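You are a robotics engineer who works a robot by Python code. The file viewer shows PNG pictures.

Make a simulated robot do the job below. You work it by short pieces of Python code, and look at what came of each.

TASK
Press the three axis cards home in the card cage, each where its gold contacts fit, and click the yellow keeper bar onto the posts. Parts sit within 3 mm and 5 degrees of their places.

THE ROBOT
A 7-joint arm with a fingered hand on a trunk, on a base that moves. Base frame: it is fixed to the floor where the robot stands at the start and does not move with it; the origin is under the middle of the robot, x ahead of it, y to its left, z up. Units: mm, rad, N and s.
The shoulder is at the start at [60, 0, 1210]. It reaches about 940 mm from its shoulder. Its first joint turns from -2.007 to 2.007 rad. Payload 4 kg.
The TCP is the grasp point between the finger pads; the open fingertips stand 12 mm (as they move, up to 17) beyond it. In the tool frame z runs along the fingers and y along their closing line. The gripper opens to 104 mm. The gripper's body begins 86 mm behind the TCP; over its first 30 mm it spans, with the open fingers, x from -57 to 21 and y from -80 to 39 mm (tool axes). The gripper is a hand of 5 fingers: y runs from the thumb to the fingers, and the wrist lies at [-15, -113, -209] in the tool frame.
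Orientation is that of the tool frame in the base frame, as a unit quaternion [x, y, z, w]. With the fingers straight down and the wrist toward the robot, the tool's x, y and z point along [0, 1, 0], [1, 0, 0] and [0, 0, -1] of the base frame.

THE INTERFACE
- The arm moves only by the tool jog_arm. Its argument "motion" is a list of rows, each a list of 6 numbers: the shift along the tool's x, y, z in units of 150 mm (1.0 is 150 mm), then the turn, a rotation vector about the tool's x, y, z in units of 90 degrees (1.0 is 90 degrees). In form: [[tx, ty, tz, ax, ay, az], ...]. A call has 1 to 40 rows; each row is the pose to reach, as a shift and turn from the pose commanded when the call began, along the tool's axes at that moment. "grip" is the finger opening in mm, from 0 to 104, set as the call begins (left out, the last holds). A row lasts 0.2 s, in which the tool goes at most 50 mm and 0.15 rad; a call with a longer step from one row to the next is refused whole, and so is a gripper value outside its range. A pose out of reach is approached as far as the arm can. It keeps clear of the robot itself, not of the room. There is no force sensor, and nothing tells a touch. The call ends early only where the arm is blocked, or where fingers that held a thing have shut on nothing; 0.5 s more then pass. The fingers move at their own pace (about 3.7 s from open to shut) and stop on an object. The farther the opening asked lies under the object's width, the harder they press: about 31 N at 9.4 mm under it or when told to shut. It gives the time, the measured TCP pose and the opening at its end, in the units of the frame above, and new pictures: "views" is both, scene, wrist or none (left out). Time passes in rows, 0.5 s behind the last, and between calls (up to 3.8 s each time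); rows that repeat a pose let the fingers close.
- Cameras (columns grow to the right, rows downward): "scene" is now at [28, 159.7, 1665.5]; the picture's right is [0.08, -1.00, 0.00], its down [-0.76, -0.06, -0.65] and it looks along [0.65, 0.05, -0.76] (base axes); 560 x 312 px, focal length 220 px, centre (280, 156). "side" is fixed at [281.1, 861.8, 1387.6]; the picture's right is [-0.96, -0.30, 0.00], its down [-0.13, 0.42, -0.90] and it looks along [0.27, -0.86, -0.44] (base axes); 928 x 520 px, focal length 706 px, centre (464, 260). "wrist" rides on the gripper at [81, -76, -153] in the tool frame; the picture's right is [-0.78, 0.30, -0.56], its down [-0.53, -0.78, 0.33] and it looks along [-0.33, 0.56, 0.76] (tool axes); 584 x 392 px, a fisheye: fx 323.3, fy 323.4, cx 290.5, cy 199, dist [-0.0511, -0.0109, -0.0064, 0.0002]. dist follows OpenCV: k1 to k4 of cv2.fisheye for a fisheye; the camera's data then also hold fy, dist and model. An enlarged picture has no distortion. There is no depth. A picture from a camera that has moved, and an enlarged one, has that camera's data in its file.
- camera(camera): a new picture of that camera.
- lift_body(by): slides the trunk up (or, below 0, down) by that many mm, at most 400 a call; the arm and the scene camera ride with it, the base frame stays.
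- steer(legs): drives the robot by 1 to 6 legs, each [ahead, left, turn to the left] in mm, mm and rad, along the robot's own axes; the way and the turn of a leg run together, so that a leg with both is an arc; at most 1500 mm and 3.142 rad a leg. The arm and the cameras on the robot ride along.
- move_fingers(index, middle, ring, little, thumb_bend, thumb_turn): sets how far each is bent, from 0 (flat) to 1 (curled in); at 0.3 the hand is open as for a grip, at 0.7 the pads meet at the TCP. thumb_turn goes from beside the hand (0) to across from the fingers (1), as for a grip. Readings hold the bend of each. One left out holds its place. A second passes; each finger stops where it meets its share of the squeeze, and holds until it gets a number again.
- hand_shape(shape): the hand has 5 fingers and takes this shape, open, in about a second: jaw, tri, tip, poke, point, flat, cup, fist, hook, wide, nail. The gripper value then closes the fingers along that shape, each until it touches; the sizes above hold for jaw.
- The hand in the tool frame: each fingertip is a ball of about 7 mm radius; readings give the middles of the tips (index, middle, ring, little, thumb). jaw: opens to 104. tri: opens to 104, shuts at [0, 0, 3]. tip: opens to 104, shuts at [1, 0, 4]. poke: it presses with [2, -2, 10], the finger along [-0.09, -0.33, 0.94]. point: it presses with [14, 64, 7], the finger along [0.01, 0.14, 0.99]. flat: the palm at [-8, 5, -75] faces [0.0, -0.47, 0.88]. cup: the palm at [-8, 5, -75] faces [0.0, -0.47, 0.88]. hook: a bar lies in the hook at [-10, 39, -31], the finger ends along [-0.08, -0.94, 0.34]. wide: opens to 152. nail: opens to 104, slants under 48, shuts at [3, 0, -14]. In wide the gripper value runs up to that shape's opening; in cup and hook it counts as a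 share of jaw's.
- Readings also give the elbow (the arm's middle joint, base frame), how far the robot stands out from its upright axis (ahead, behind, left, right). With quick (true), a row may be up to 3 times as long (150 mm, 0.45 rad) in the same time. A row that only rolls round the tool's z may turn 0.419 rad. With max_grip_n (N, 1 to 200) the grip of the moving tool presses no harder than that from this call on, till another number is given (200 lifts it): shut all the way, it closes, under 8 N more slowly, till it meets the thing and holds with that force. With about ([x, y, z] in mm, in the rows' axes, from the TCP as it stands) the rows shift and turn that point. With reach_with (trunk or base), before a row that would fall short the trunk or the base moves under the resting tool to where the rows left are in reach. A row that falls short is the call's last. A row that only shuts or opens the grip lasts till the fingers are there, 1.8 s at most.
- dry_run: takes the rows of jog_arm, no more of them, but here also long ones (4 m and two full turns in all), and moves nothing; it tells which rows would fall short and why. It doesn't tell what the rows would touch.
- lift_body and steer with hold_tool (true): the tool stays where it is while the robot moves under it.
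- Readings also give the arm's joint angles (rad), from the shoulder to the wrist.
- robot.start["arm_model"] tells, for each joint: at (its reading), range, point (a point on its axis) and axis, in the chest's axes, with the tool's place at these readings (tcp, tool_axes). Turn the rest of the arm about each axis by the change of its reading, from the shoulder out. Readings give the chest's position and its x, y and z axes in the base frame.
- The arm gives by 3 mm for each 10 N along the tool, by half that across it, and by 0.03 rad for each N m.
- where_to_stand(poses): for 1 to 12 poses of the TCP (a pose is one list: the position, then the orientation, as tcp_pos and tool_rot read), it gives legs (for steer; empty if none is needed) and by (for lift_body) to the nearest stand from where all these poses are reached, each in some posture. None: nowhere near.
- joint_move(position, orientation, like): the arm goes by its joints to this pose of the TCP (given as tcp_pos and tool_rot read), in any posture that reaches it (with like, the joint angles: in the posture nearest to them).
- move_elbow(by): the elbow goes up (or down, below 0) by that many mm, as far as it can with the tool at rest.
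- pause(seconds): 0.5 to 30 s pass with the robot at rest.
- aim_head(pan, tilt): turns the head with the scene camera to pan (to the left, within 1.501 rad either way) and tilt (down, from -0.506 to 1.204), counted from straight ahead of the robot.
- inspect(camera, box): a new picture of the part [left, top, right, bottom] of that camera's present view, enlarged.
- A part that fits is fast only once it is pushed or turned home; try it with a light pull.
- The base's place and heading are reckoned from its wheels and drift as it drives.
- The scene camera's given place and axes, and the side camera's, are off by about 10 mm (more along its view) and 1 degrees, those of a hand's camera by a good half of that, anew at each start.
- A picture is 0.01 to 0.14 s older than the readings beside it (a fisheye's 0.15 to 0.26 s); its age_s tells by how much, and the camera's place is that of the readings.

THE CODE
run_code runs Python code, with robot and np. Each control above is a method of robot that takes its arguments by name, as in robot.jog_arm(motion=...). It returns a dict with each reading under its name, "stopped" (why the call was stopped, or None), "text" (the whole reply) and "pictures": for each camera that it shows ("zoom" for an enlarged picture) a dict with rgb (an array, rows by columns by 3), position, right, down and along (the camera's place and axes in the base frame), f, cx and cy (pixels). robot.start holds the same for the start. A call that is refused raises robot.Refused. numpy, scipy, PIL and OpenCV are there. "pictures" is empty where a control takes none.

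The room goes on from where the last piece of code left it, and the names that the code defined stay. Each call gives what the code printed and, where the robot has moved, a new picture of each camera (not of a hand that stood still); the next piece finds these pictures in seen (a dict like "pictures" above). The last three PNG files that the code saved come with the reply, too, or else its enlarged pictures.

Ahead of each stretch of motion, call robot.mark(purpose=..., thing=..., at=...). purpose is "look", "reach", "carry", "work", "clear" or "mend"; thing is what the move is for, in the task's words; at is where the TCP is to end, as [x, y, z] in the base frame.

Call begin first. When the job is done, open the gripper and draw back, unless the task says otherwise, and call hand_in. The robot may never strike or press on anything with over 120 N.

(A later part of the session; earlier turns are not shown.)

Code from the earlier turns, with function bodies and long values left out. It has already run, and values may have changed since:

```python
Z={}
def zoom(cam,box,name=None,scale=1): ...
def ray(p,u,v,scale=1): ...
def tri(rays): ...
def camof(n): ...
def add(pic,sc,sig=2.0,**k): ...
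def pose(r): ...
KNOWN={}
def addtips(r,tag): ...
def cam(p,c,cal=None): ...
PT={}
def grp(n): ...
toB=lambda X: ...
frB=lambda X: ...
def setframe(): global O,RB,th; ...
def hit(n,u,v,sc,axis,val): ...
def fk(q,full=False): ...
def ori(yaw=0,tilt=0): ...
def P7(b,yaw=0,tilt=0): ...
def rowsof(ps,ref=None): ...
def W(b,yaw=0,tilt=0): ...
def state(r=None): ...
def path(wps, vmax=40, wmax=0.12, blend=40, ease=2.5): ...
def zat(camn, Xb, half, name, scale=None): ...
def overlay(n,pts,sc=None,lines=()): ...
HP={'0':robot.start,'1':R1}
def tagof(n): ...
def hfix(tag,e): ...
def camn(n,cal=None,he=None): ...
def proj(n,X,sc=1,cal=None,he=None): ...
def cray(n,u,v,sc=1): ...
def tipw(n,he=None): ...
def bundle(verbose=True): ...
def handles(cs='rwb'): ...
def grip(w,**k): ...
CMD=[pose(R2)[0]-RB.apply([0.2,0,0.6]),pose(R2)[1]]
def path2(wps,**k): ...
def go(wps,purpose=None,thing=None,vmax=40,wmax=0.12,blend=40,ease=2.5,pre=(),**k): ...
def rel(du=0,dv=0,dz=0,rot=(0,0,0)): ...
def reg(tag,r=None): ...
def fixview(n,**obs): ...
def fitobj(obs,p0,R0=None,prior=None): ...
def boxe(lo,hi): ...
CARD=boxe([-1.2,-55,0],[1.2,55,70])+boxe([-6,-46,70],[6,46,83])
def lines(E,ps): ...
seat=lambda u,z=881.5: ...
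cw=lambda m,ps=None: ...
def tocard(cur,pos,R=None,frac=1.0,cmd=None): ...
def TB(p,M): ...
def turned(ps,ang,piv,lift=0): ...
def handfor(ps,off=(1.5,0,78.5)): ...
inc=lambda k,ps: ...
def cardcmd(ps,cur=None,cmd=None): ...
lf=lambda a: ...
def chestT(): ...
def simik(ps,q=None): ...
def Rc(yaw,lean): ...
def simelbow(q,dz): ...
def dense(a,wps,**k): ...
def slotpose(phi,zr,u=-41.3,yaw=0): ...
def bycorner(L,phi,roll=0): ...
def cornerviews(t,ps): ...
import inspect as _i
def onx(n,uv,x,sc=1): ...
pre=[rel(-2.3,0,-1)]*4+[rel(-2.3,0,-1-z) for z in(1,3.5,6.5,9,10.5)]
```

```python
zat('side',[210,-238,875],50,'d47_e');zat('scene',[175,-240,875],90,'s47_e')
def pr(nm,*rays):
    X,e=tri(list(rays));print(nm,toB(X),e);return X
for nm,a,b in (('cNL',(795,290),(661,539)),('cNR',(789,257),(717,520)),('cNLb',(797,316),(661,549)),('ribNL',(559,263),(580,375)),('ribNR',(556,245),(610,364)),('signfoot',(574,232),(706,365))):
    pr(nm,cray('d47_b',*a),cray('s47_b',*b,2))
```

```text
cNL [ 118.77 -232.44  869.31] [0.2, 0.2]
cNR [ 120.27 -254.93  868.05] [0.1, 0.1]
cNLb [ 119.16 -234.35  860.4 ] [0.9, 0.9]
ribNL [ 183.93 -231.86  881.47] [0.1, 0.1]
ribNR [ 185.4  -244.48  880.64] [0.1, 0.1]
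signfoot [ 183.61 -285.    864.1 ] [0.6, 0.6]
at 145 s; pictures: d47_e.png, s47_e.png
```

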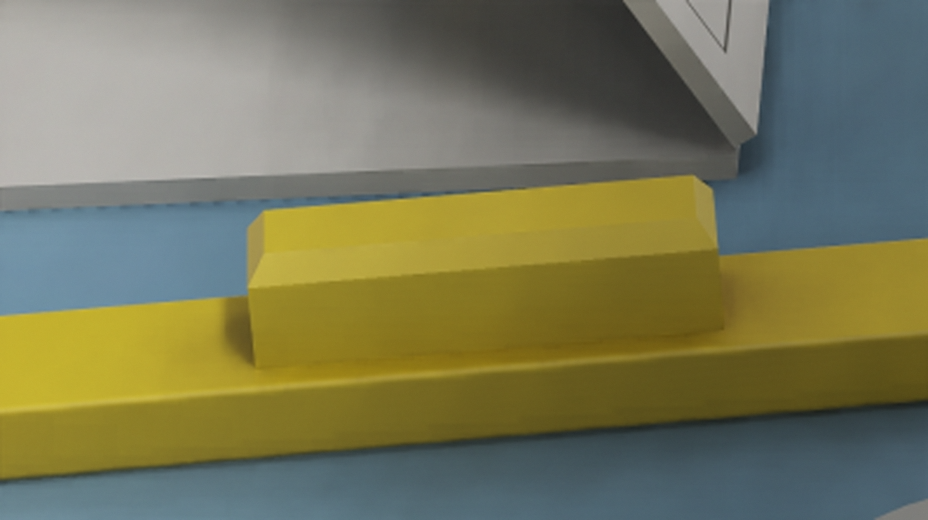

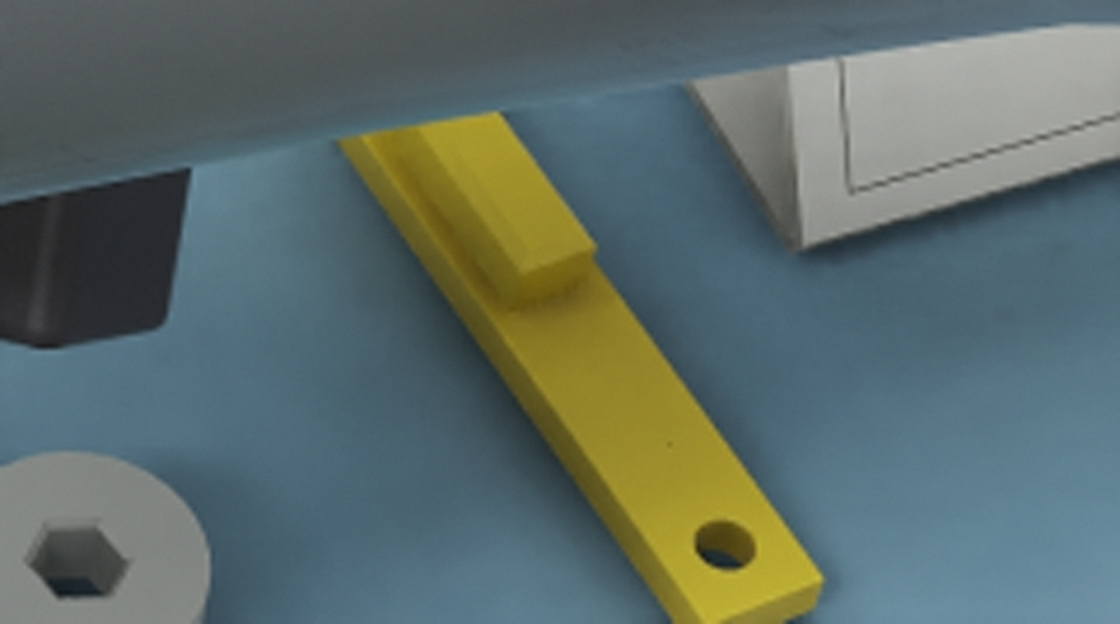

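```python
P,R=pose(HP['45'])
for x in(-22,-19,-16):print('midPIP',x,*onx('d45_a',(678,142),x))
print('midDIP',*onx('d45_a',(620,228),-16))
for x in(15,17,19):print('idxPIP',x,*onx('w45_a',(1000,220),x,2));print('idxDIP',x,*onx('w45_a',(888,338),x,2))
X,e=tri([cray('d45_a',678,142),cray('s45_a',482,478,2)]);print('midPIP',R.inv().apply(X-P),e)
X,e=tri([cray('w45_a',1000,220,2),cray('s45_a',650,352,2)]);print('idxPIP',R.inv().apply(X-P),e)
print('sign base edge',[hit('d47_c',*uv,1,2,863.5).round(1) for uv in((516,305),(215,322))])
print('sign foot edge',[hit('d47_c',*uv,1,2,864).round(1) for uv in((521,304),(541,75))])
for v in(-285,-288):print('sign edge',[hit('d47_b',*uv,1,1,v).round(1) for uv in((579,226),(490,108),(407,0),(394,0))])
print([k for k in Z if k[0]=='s'][:30])
```

```text
midPIP -22 [ -86.14   45.45 1001.51] [-22.    47.   -34.47]
midPIP -19 [-86.99  42.45 999.82] [-19.    47.85 -32.77]
midPIP -16 [-87.84  39.45 998.12] [-16.    48.7  -31.08]
midDIP [-73.97  39.5  972.92] [-16.    34.76  -5.91]
idxPIP 15 [-78.     8.48 993.05] [ 15.    38.92 -26.05]
idxDIP 15 [-66.54   8.51 972.33] [15.   27.4  -5.36]
idxPIP 17 [-74.28   6.48 997.12] [ 17.    35.22 -30.13]
idxDIP 17 [-63.19   6.52 977.07] [ 17.    24.07 -10.11]
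idxPIP 19 [ -70.56    4.49 1001.19] [ 19.    31.51 -34.21]
idxDIP 19 [-59.85   4.52 981.81] [ 19.    20.74 -14.87]
midPIP [-15.4   48.89 -30.73] [0.0, 0.0]
idxPIP [ 18.76  36.36 -30.02] [2.1, 2.1]
sign base edge [array([ 185.5, -288.2,  863.5]), array([ 373.4, -283. ,  863.5])]
sign foot edge [array([ 182.3, -288.3,  864. ]), array([ 182. , -717.8,  864. ])]
sign edge [array([ 181.6, -285. ,  865.5]), array([ 204.5, -285. ,  905.2]), array([ 225.2, -285. ,  940.3]), array([ 228.8, -285. ,  940.5])]
sign edge [array([ 181.8, -288. ,  864. ]), array([ 204.8, -288. ,  903.8]), array([ 225.5, -288. ,  939. ]), array([ 229.2, -288. ,  939.1])]
['s_blue', 's_white', 's_red', 's_cage', 's_bar', 's_cage0', 's_hand', 's_0', 's2_a', 's3_a', 's3_b', 's8_a', 's9_a', 's10_a', 's11_a', 's12_r', 's15_a', 's16_a', 's17_a', 's18_a', 's20_a', 's21_a', 's22_a', 's23_a', 's24_a', 's25_a', 's27_a', 's28_a', 's29_a', 's30_a']
at 145 s; pictures: none, as the robot has not moved
```

```python
ref=list(CMD)
pre=[rel(0,0,z) for z in(-2.5,-2.5,-2,0,10,28,48)]
CMD[:]=pre[-1]
wps=[W([-20,0,1040],-172),W([170,-210,1010],-100,-2),W([198,-237.5,950],-88,-2),W([199,-237.5,903],-88,-2)]
ps=pre+path2(wps,vmax=40,wmax=.12);CMD[:]=ps[-1]
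ps2=path2([W([199,-237.5,880],-88,-2),W([199,-237.5,1000],-88,-2),W([-10,0,1030],-92.8,-2),W([-10,0,987],-92.8,-2)]);CMD[:]=ref
print(len(ps))
for (q,e,w),p in zip(simik(ps+ps2),ps+ps2):print(toB(p[0]).round(),q.round(2),e.round(),w.round())
print([j['range'] for j in robot.start['arm_model']['joints']] if 'joints' in robot.start['arm_model'] else robot.start['arm_model'])
print(robot.dry_run(motion=rowsof(ps))['text'])
```

```text
24
[-42.  21. 966.] [ 0.2   1.04  0.96  1.82  2.55 -1.39  0.68] [-104. -180. 1387.] [  72.   36. 1175.]
[-42.  21. 966.] [ 0.2   1.04  0.96  1.82  2.55 -1.39  0.68] [-104. -180. 1387.] [  72.   36. 1175.]
[-42.  21. 966.] [ 0.2   1.04  0.96  1.82  2.55 -1.39  0.68] [-104. -180. 1387.] [  72.   36. 1175.]
[-42.  21. 968.] [ 0.2   1.03  0.96  1.82  2.55 -1.39  0.68] [-105. -180. 1389.] [  72.   36. 1177.]
[-42.  21. 978.] [ 0.21  1.01  0.98  1.83  2.56 -1.41  0.68] [-109. -180. 1395.] [  72.   36. 1187.]
[-42.  21. 996.] [ 0.22  0.98  1.01  1.83  2.59 -1.44  0.67] [-118. -180. 1405.] [  72.   36. 1205.]
[ -42.   21. 1016.] [ 0.24  0.94  1.04  1.83  2.62 -1.48  0.67] [-127. -179. 1417.] [  72.   36. 1225.]
[ -36.   16. 1022.] [ 0.24  0.93  1.04  1.81  2.61 -1.51  0.63] [-128. -179. 1418.] [  77.   35. 1231.]
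[ -24.    3. 1035.] [ 0.25  0.92  1.06  1.77  2.58 -1.58  0.55] [-130. -179. 1420.] [  87.   31. 1244.]
[  -6.  -16. 1038.] [ 0.24  0.94  1.05  1.72  2.51 -1.65  0.43] [-126. -179. 1416.] [ 102.   26. 1247.]
[  12.  -35. 1035.] [ 0.23  0.96  1.04  1.67  2.42 -1.7   0.31] [-121. -180. 1409.] [ 114.   19. 1244.]
[  30.  -55. 1032.] [ 0.23  0.98  1.03  1.63  2.33 -1.73  0.19] [-117. -182. 1403.] [ 125.   11. 1240.]
[  47.  -74. 1029.] [ 0.23  1.    1.01  1.59  2.24 -1.75  0.06] [-114. -183. 1398.] [ 135.    3. 1237.]
[  65.  -94. 1027.] [ 0.23  1.02  1.    1.56  2.15 -1.76 -0.08] [-112. -185. 1393.] [ 144.   -6. 1234.]
[  83. -113. 1024.] [ 0.23  1.03  0.99  1.53  2.05 -1.75 -0.21] [-110. -188. 1389.] [ 151.  -17. 1231.]
[ 100. -133. 1021.] [ 0.24  1.05  0.98  1.5   1.97 -1.73 -0.35] [-110. -191. 1385.] [ 158.  -28. 1228.]
[ 118. -152. 1018.] [ 0.25  1.06  0.97  1.48  1.88 -1.69 -0.48] [-110. -194. 1382.] [ 163.  -41. 1224.]
[ 136. -172. 1015.] [ 0.26  1.07  0.95  1.45  1.8  -1.65 -0.61] [-111. -198. 1378.] [ 168.  -56. 1221.]
[ 153. -191. 1013.] [ 0.27  1.08  0.94  1.43  1.73 -1.59 -0.74] [-112. -203. 1375.] [ 172.  -72. 1218.]
[ 170. -210. 1002.] [ 0.29  1.1   0.93  1.4   1.65 -1.52 -0.85] [-112. -209. 1367.] [ 176.  -88. 1207.]
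[ 186. -226.  976.] [ 0.3   1.15  0.9   1.38  1.57 -1.42 -0.93] [-107. -216. 1351.] [ 178. -104. 1181.]
[ 197. -237.  942.] [ 0.29  1.22  0.86  1.36  1.49 -1.33 -0.98] [-101. -221. 1330.] [ 178. -116. 1147.]
[ 199. -238.  915.] [ 0.28  1.27  0.84  1.33  1.46 -1.31 -0.96] [ -93. -221. 1313.] [ 180. -117. 1120.]
[ 199. -238.  903.] [ 0.27  1.29  0.82  1.32  1.45 -1.3  -0.95] [ -90. -220. 1306.] [ 180. -117. 1108.]
[ 199. -237.  891.] [ 0.27  1.31  0.81  1.31  1.44 -1.29 -0.94] [ -87. -220. 1298.] [ 180. -117. 1097.]
[ 199. -238.  896.] [ 0.27  1.31  0.82  1.31  1.44 -1.29 -0.94] [ -88. -220. 1301.] [ 180. -117. 1101.]
[ 199. -238.  935.] [ 0.29  1.23  0.85  1.34  1.48 -1.32 -0.98] [ -98. -221. 1325.] [ 180. -117. 1140.]
[ 198. -237.  972.] [ 0.31  1.17  0.89  1.36  1.53 -1.36 -1.02] [-109. -220. 1348.] [ 179. -117. 1177.]
[ 188. -225.  997.] [ 0.32  1.11  0.92  1.42  1.56 -1.39 -1.01] [-119. -218. 1366.] [ 169. -105. 1202.]
[ 166. -200. 1005.] [ 0.33  1.06  0.94  1.53  1.58 -1.42 -0.93] [-126. -214. 1381.] [ 148.  -79. 1210.]
[ 140. -171. 1008.] [ 0.33  1.01  0.97  1.64  1.61 -1.45 -0.83] [-131. -208. 1394.] [ 124.  -50. 1214.]
[ 115. -142. 1012.] [ 0.32  0.98  1.    1.73  1.65 -1.48 -0.74] [-134. -201. 1405.] [ 100.  -21. 1217.]
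[  89. -113. 1016.] [ 0.3   0.95  1.03  1.82  1.69 -1.51 -0.64] [-136. -193. 1414.] [  75.    8. 1221.]
[  64.  -84. 1019.] [ 0.27  0.92  1.06  1.9   1.74 -1.54 -0.55] [-135. -184. 1422.] [  51.   37. 1225.]
[  38.  -55. 1023.] [ 0.23  0.9   1.1   1.97  1.79 -1.57 -0.45] [-133. -173. 1428.] [  27.   66. 1228.]
[  13.  -26. 1027.] [ 0.19  0.88  1.13  2.02  1.86 -1.59 -0.35] [-128. -160. 1433.] [   3.   95. 1232.]
[  -8.   -3. 1022.] [ 0.13  0.89  1.14  2.06  1.9  -1.61 -0.26] [-119. -147. 1431.] [ -17.  119. 1227.]
[-10.  -0. 999.] [ 0.09  0.94  1.09  2.06  1.85 -1.58 -0.21] [-104. -144. 1416.] [ -19.  121. 1204.]
[-10.  -0. 987.] [ 0.08  0.97  1.07  2.06  1.83 -1.57 -0.19] [ -97. -143. 1409.] [ -19.  121. 1192.]
{'at': [0.85137, 0.07819, 0.15533, 2.02196, 0.68487, 0.63757, -1.17635], 'range': [[-1.95477, 1.95477], [-0.31416, 2.70526], [-2.56563, 2.56563], [0.03491, 2.6529], [-2.86234, 2.86234], [-2.00713, 2.00713], [-3.00197, 3.00197]], 'point': [[59.2, -0.1, -99.8], [59.2, -0.1, 0.2], [64.5, -6.3, 104.8], [76.9, -20.7, 349.1], [151.6, -82.3, 292.7], [310.3, -213.0, 172.8], [352.4, -213.0, 116.9]], 'axis': [[0.0007, 0.0001, -1.0], [0.7522, 0.6589, 0.0006], [0.0507, -0.0588, 0.997], [0.6415, 0.767, 0.0126], [0.6667, -0.5493, -0.5037], [0.7369, 0.3843, 0.5561], [0.6024, 0.0002, -0.7982]], 'slides': [False, False, False, False, False, False, False], 'tcp': [423.9, -198.0, -36.4], 'tool_axes': [[-0.0001, 1.0, 0.0001], [1.0, 0.0001, 0.0007], [0.0007, 0.0001, -1.0]]}
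every row is in reach
fingertips at the last pose, as now bent (base frame): [[747.0, 2.0, 900.0], [738.0, -2.0, 901.0], [715.0, 5.0, 968.0], [704.0, 1.0, 974.0], [735.0, 20.0, 900.0]]
at 145 s; pictures: scene, wrist, side
```

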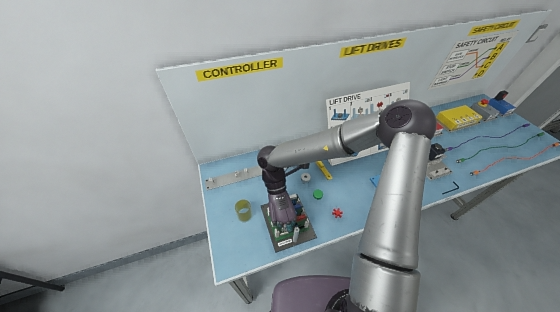

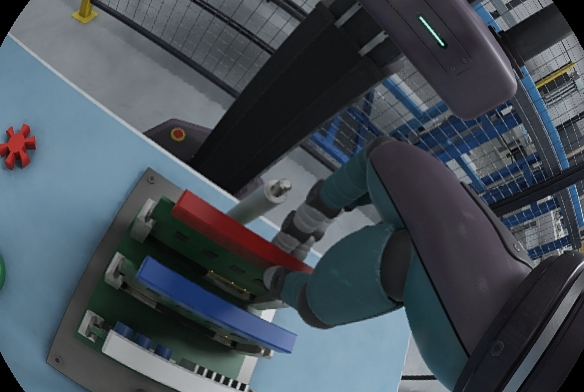

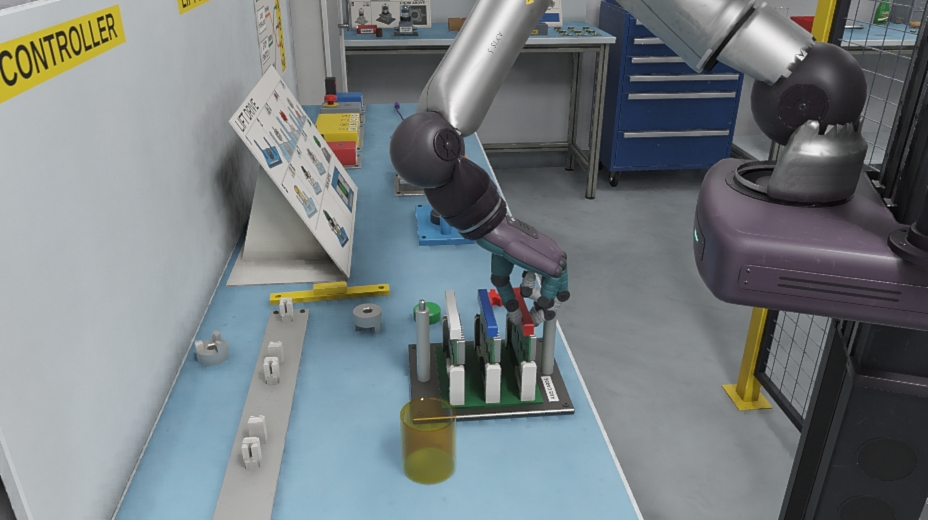

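```python
r=go([],'clear','red axis card',pre=[rel(0,0,z) for z in(-2.5,-2.5,-2,0,10,28,48)],grip=21)
if not r['stopped']:
    r=go([W([-20,0,1040],-172),W([170,-210,1010],-100,-2),W([198,-237,950],-88,-2),W([199,-237,903],-88,-2)],'reach','yellow keeper bar',max_grip_n=10)
reg('48')
zat('side',[210,-238,890],110,'d48_a');zat('scene',[200,-245,890],110,'s48_a');zat('wrist',[209,-238,880],90,'w48_a')
for n in('s48_a','d48_a','w48_a'):overlay(n,['T48','I48','M48','holeN','holeF'])
```

```text
7 rows; cmdB [ -41.8   21.  1016. ]
t 147.3 tcpB [ -40.34   23.41 1016.1 ] yaw,aboutV,aboutU [-179.81    0.13    0.19] grip 20.6 stopped None
  tips [[9.7, 17.9, 4.0], [-7.9, 17.5, 4.0], [-25.1, -7.2, -56.5], [-35.4, -7.5, -61.8], [-0.1, -18.5, 3.0]] 
  q [0.232, 0.941, 1.037, 1.82, 2.625, -1.477, 0.668] chest [84.3, 1.3, 1209.9] base [84.0, 4.8, 0.003]
17 rows; cmdB [ 199. -237.  903.]
t 151.4 tcpB [ 201.09 -236.19  903.8 ] yaw,aboutV,aboutU [-88.02  -0.17  -2.25] grip 20.6 stopped None
  tips [[9.7, 17.9, 4.0], [-7.9, 17.5, 4.0], [-25.1, -7.2, -56.5], [-35.4, -7.5, -61.8], [-0.1, -18.5, 3.0]] 
  q [0.264, 1.288, 0.819, 1.319, 1.452, -1.295, -0.939] chest [85.5, 0.7, 1208.9] base [84.0, 4.9, 0.003]
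at 151 s; pictures: scene, wrist, side, s48_a.png, d48_a.png, w48_a.png
```

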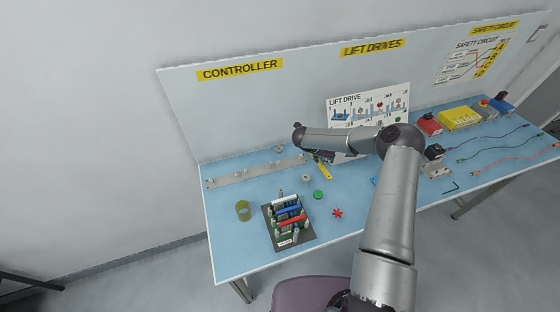

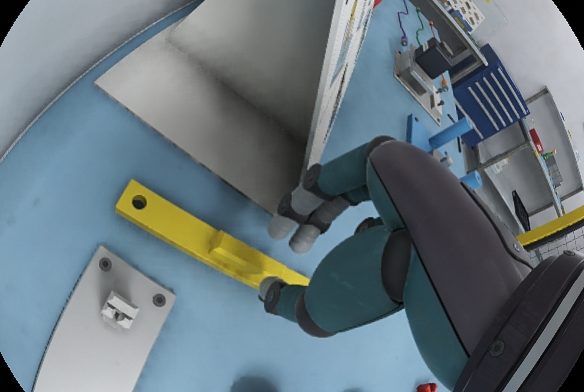

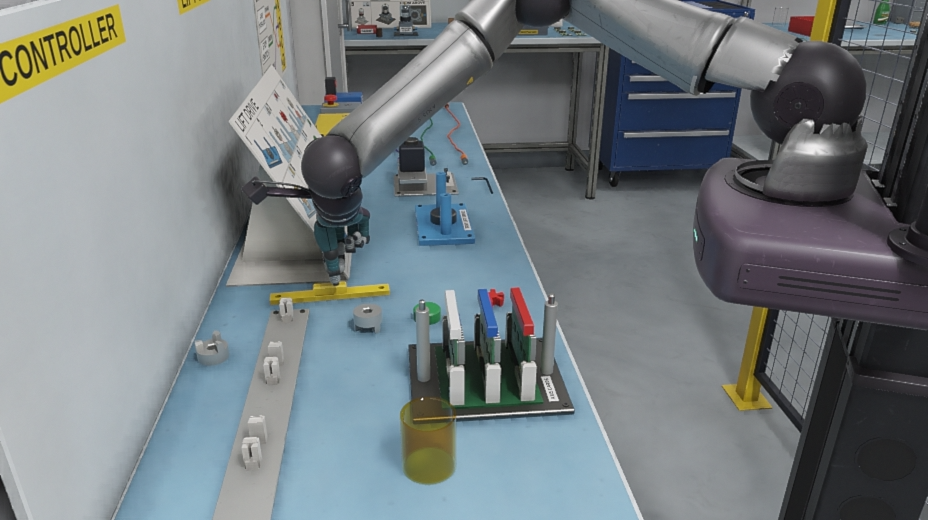

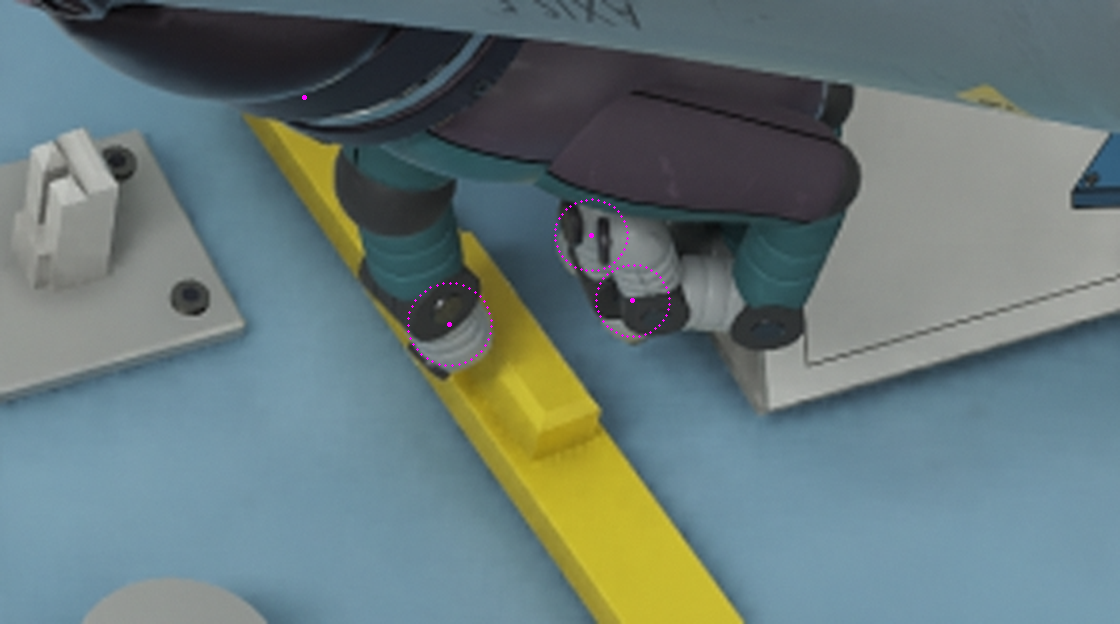

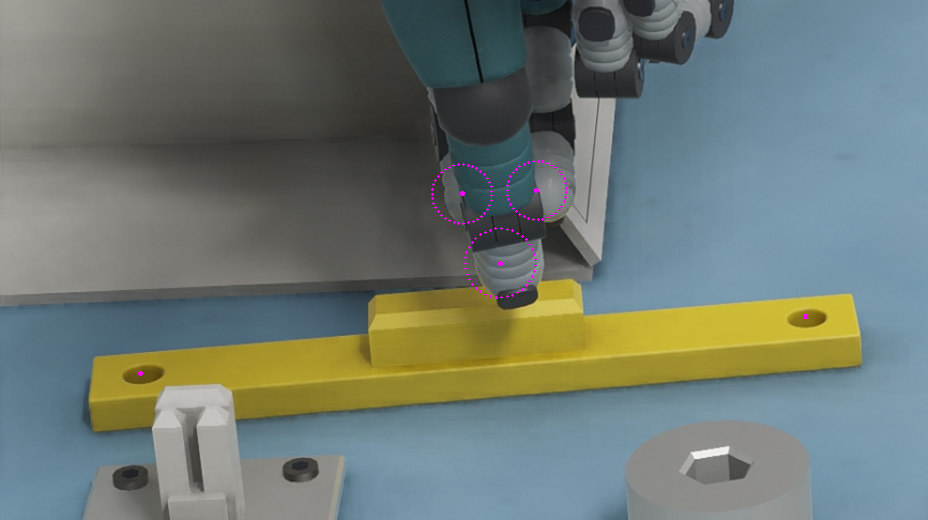

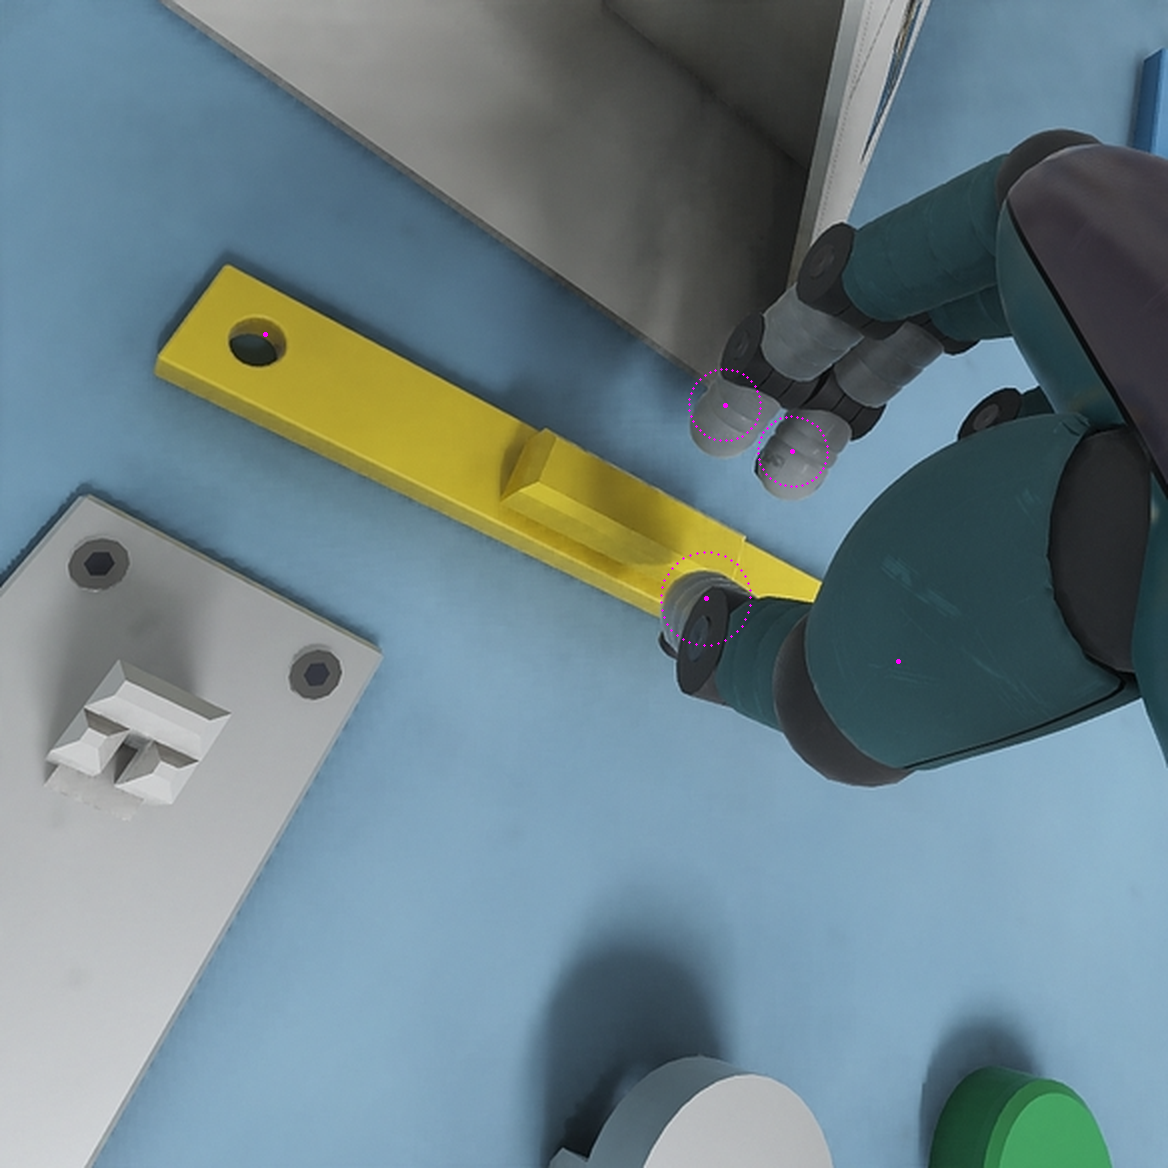

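```python
zat('side',[203,-238,888],45,'d48_b');zat('scene',[200,-240,888],55,'s48_b')
BAR=boxe([-90,-11,0],[90,11,8])+boxe([-25,-7,8],[25,7,18]) if boxe.__code__.co_argcount==2 else None
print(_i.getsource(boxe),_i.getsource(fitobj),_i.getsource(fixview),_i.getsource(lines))
pr('thumb',cray('d48_a',509,263),cray('s48_a',451,331,2));print(toB(KNOWN['T48']))
pr('mid',cray('d48_a',545,191),cray('s48_a',634,307,2));print(toB(KNOWN['M48']))
```

```text
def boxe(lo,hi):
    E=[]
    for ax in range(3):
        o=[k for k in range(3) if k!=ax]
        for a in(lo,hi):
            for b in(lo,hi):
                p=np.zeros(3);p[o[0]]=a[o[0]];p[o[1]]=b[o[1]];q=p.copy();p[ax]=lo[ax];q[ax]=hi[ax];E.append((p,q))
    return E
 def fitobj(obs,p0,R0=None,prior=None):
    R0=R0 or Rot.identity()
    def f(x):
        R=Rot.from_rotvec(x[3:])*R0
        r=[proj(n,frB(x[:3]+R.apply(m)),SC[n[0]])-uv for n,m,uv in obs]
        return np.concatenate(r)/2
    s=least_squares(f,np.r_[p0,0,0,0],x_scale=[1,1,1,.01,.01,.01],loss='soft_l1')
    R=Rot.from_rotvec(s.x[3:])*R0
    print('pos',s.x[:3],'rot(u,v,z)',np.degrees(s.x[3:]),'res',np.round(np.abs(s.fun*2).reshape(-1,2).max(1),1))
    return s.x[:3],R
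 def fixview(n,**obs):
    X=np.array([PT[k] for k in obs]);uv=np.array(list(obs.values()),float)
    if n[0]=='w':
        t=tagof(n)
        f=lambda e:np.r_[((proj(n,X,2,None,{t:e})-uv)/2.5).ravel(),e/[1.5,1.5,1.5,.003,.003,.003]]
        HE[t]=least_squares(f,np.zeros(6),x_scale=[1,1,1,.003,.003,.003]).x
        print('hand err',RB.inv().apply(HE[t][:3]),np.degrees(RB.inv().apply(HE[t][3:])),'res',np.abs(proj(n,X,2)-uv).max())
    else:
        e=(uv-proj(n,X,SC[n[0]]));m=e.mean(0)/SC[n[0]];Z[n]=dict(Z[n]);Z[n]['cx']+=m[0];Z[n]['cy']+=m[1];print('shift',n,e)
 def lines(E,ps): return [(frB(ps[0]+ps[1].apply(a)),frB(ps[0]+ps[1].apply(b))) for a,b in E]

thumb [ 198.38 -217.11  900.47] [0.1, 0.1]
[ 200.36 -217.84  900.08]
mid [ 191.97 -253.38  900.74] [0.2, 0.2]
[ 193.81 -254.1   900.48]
at 151 s; pictures: d48_b.png, s48_b.png
```

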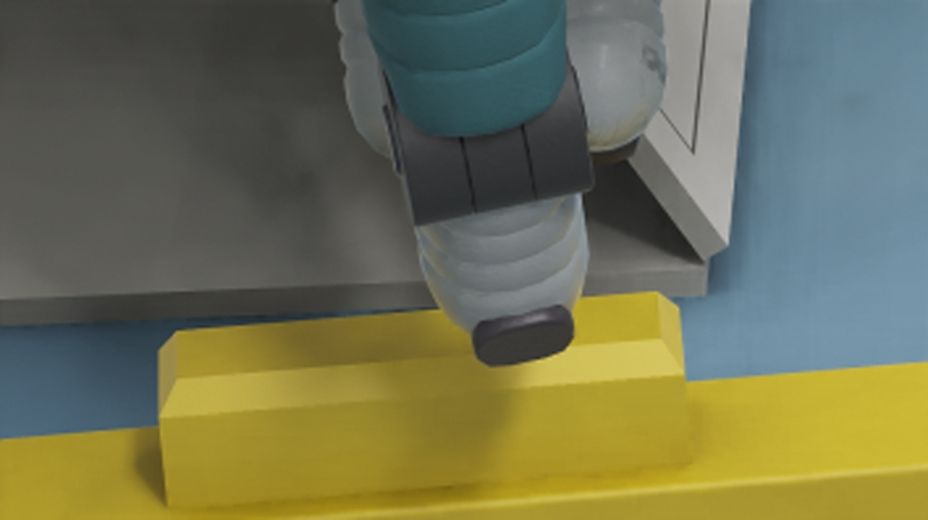

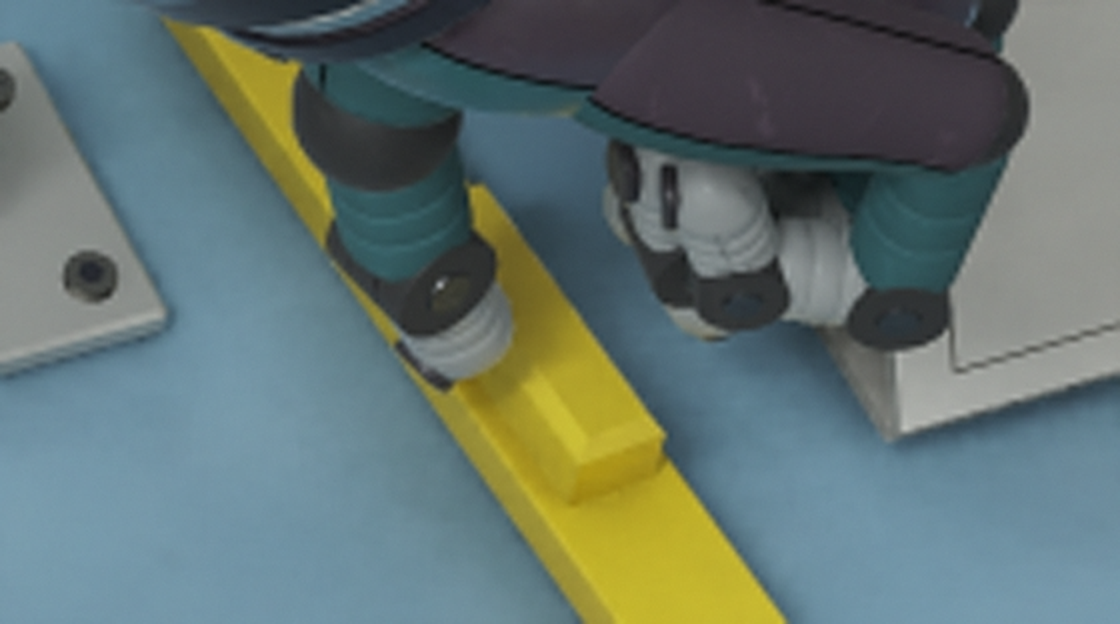

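```python
pr('shNL',cray('d48_b',685,373),cray('s48_b',579,462,2))
pr('shNR',cray('d48_b',680,308),cray('s48_b',664,438,2))
pr('baseNL',cray('d48_b',689,464),cray('s48_b',575,505,2))
pr('topNL',cray('d48_b',664,338),cray('s48_b',585,438,2))
pr('topNR',cray('d48_b',659,292),cray('s48_b',648,420,2))
BAR=boxe([-90,-11,0],[90,11,8])+boxe([-25,-7,8],[25,7,18])
b48=fitobj([('d48_b',[-25,7,18],(685,373)),('s48_b',[-25,7,18],(579,462)),('s48_b',[-25,-7,18],(664,438)),('d48_b',[-25,7,8],(689,464)),('s48_b',[-25,7,8],(575,505)),('d48_b',[25,7,18],(162,418)),('d48_b',[25,7,8],(168,506)),('d48_a',[-78,0,8],(807,318)),('d48_a',[78,0,8],(143,374)),('d48_a',[-90,11,0],(861,365)),('d48_a',[90,11,0],(93,431))],[209,-237,860])
overlay('s48_a',['T48'],lines=lines(BAR,b48));overlay('d48_a',['T48'],lines=lines(BAR,b48));overlay('w48_a',['T48','I48','M48'],lines=lines(BAR,b48))
for k in 'TIM':print(k,inc(k+'48',b48))
```

```text
shNL [ 183.99 -232.66  878.84] [0.8, 0.8]
shNR [ 184.72 -246.36  878.45] [0.3, 0.3]
baseNL [ 184.31 -234.01  868.01] [0.7, 0.7]
topNL [ 185.71 -233.92  881.98] [0.6, 0.6]
topNR [ 186.44 -244.19  881.44] [0.3, 0.3]
pos [ 209.11 -237.94  860.48] rot(u,v,z) [-1.58 -0.16  5.02] res [ 0.8 10.5  1.7  1.9  9.6  3.5  1.6  2.2  1.8  2.3  1.3]
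T [-6.9  19.68 40.17]
I [  0.97 -17.2   39.58]
M [-16.59 -15.87  39.6 ]
at 151 s; pictures: s48_a.png, d48_a.png, w48_a.png
```

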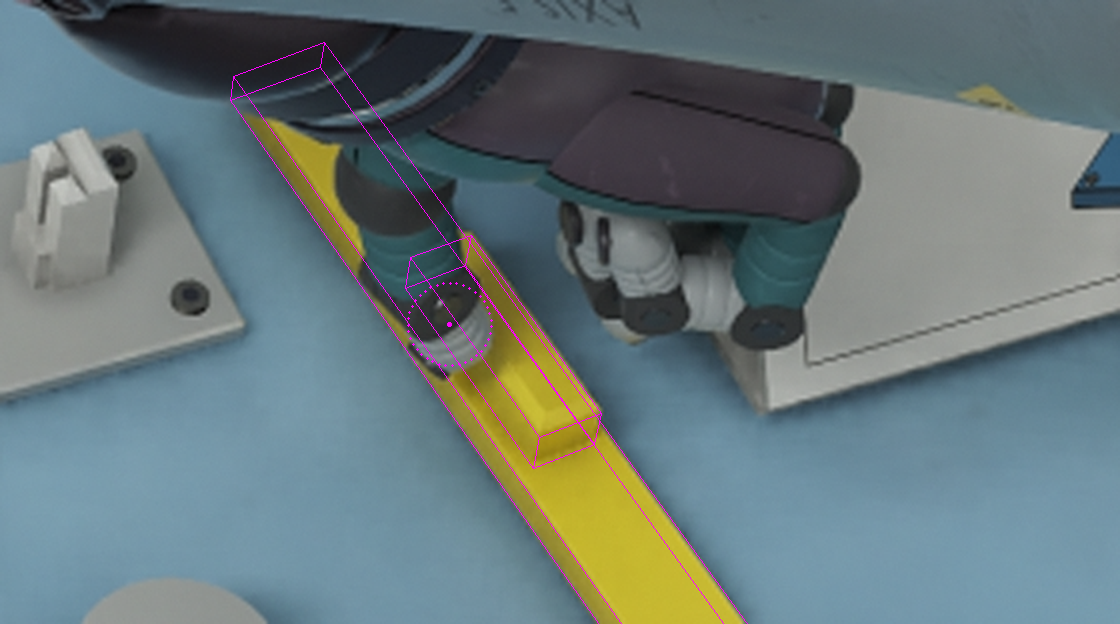

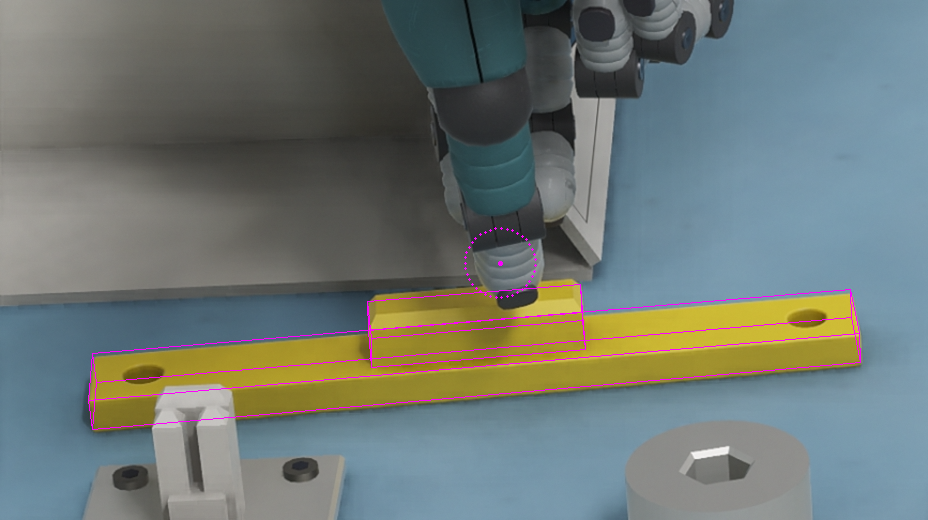

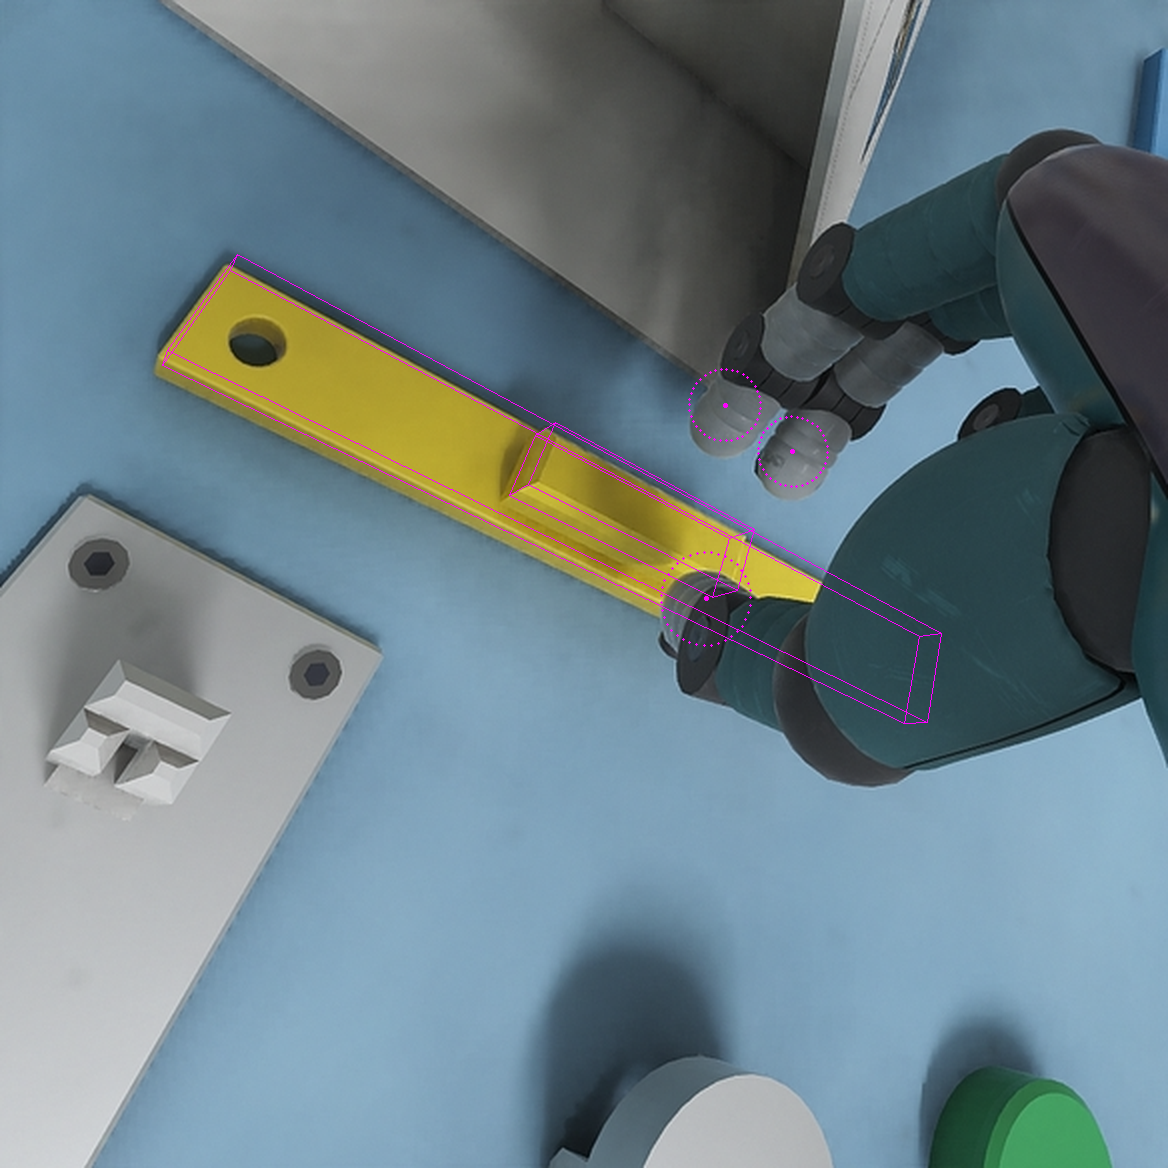

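```python
r=go([],'reach','yellow keeper bar',pre=[rel(0,-1.5,-3,rot=(0,0,.5)),rel(0,-2.8,-11,rot=(0.5,0,1)),rel(0,-2.8,-19,rot=(1,0,1)),rel(0,-2.8,-23.5,rot=(1,0,1)),rel(0,-2.8,-24.4,rot=(1,0,1))])
if not r['stopped']: r=grip(0,max_grip_n=10)
reg('49')
zat('side',[210,-238,880],110,'d49_a');zat('scene',[200,-245,885],90,'s49_a');zat('wrist',[215,-238,880],80,'w49_a')
for n in('s49_a','d49_a','w49_a'):overlay(n,['T49','I49','M49','holeN','holeF'])
```

```text
5 rows; cmdB [ 199.  -239.8  878.6]
t 152.6 tcpB [ 199.35 -237.73  879.1 ] yaw,aboutV,aboutU [-87.2    0.07  -1.04] grip 20.6 stopped None
  tips [[9.7, 17.9, 4.0], [-7.9, 17.5, 4.0], [-25.1, -7.2, -56.5], [-35.4, -7.5, -61.8], [-0.1, -18.5, 3.0]] 
  q [0.267, 1.33, 0.801, 1.302, 1.435, -1.253, -0.944] chest [85.5, 0.7, 1208.9] base [84.0, 4.9, 0.003]
t 154.3 tcpB [ 199.2  -237.56  879.6 ] yaw,aboutV,aboutU [-87.2   -0.04  -1.06] grip 8.1 stopped None
  tips [[9.2, 9.9, 4.2], [-9.2, 11.6, 4.4], [-24.4, -7.2, -62.9], [-35.5, -7.5, -67.1], [-1.2, -12.5, 2.9]] 
  q [0.267, 1.33, 0.801, 1.302, 1.435, -1.255, -0.944] chest [85.2, 0.7, 1208.9] base [84.0, 4.9, 0.003]
at 154 s; pictures: scene, wrist, side, s49_a.png, d49_a.png, w49_a.png
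```

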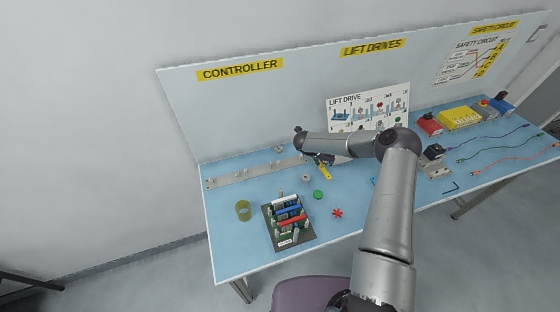

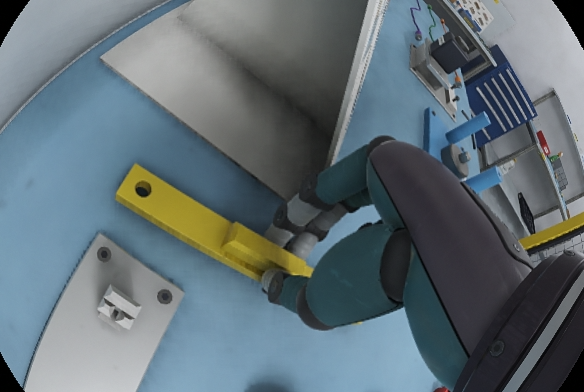

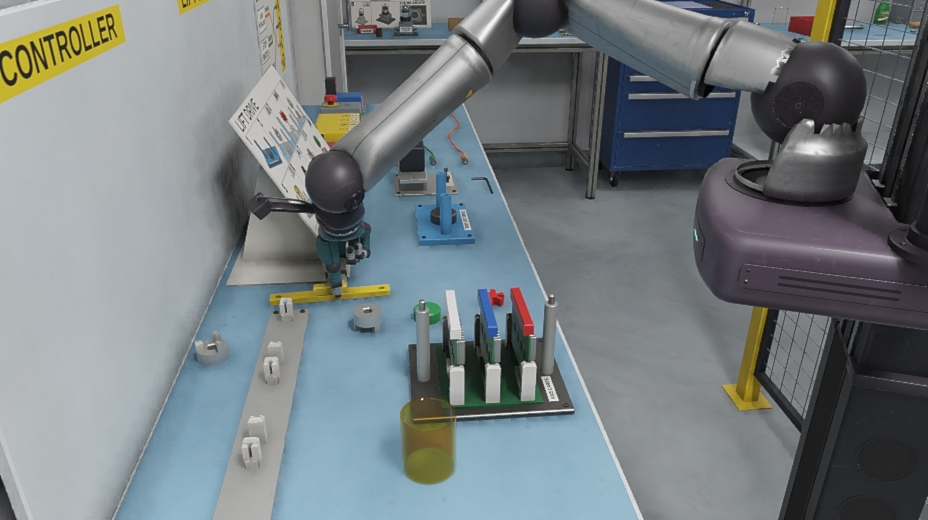

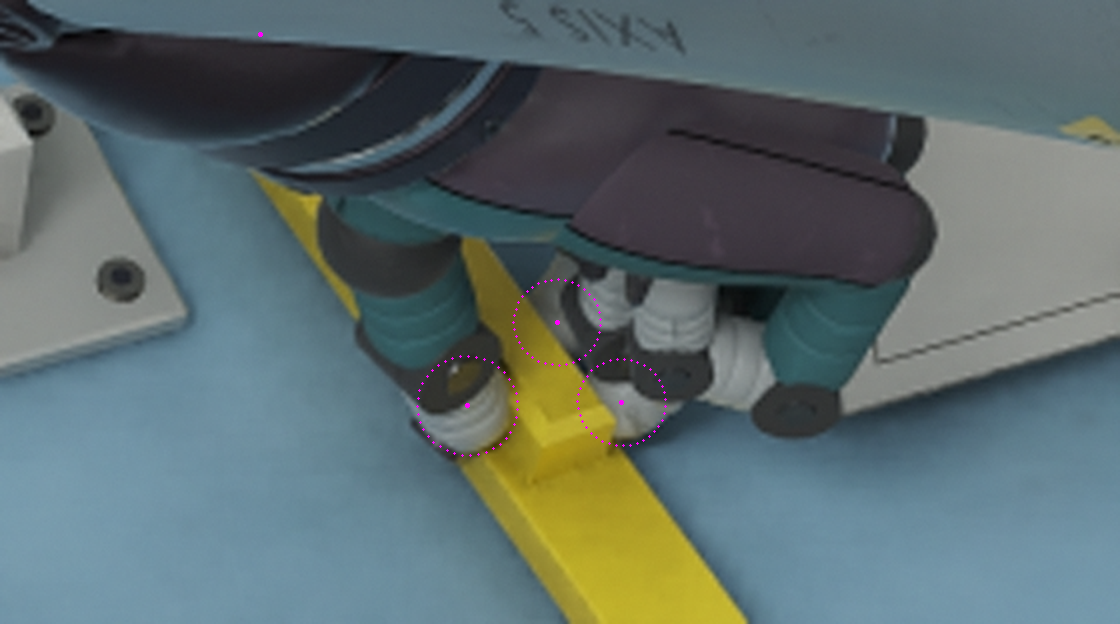

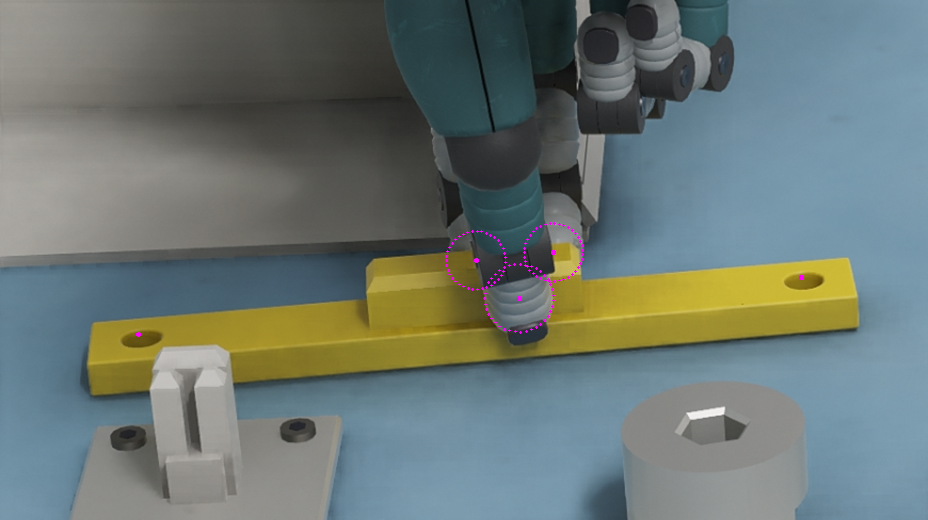

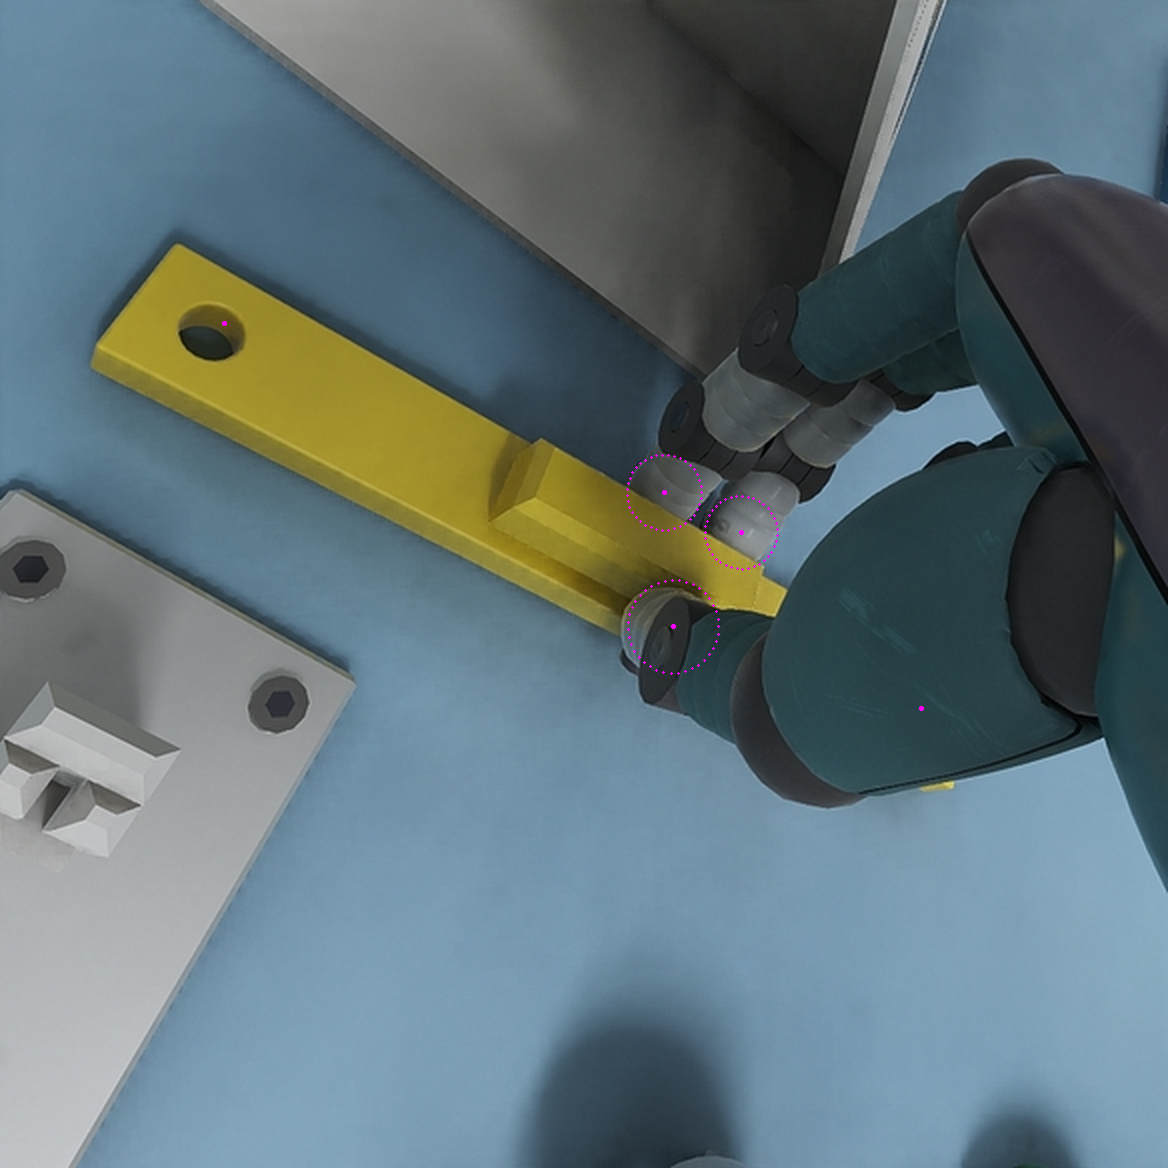

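```python
r=go([],'carry','yellow keeper bar',pre=[rel(0,0,z) for z in(1.5,5,11,19,29,41,52,58)])
reg('50')
zat('side',[210,-238,930],110,'d50_a');zat('scene',[180,-240,930],110,'s50_a');zat('wrist',[215,-238,938],80,'w50_a')
for n in('s50_a','d50_a','w50_a'):overlay(n,['T50','I50','M50'])
```

```text
8 rows; cmdB [ 199.  -239.8  936.6]
t 156.5 tcpB [ 199.89 -237.75  935.9 ] yaw,aboutV,aboutU [-87.2   -0.07  -0.94] grip 7.9 stopped None
  tips [[9.2, 9.9, 4.2], [-9.2, 11.6, 4.4], [-25.3, -5.4, -65.1], [-36.9, -6.1, -69.4], [-1.2, -12.5, 2.9]] 
  q [0.297, 1.22, 0.848, 1.347, 1.501, -1.3, -1.002] chest [85.4, 0.6, 1208.9] base [84.0, 4.9, 0.003]
at 156 s; pictures: scene, wrist, side, s50_a.png, d50_a.png, w50_a.png
```

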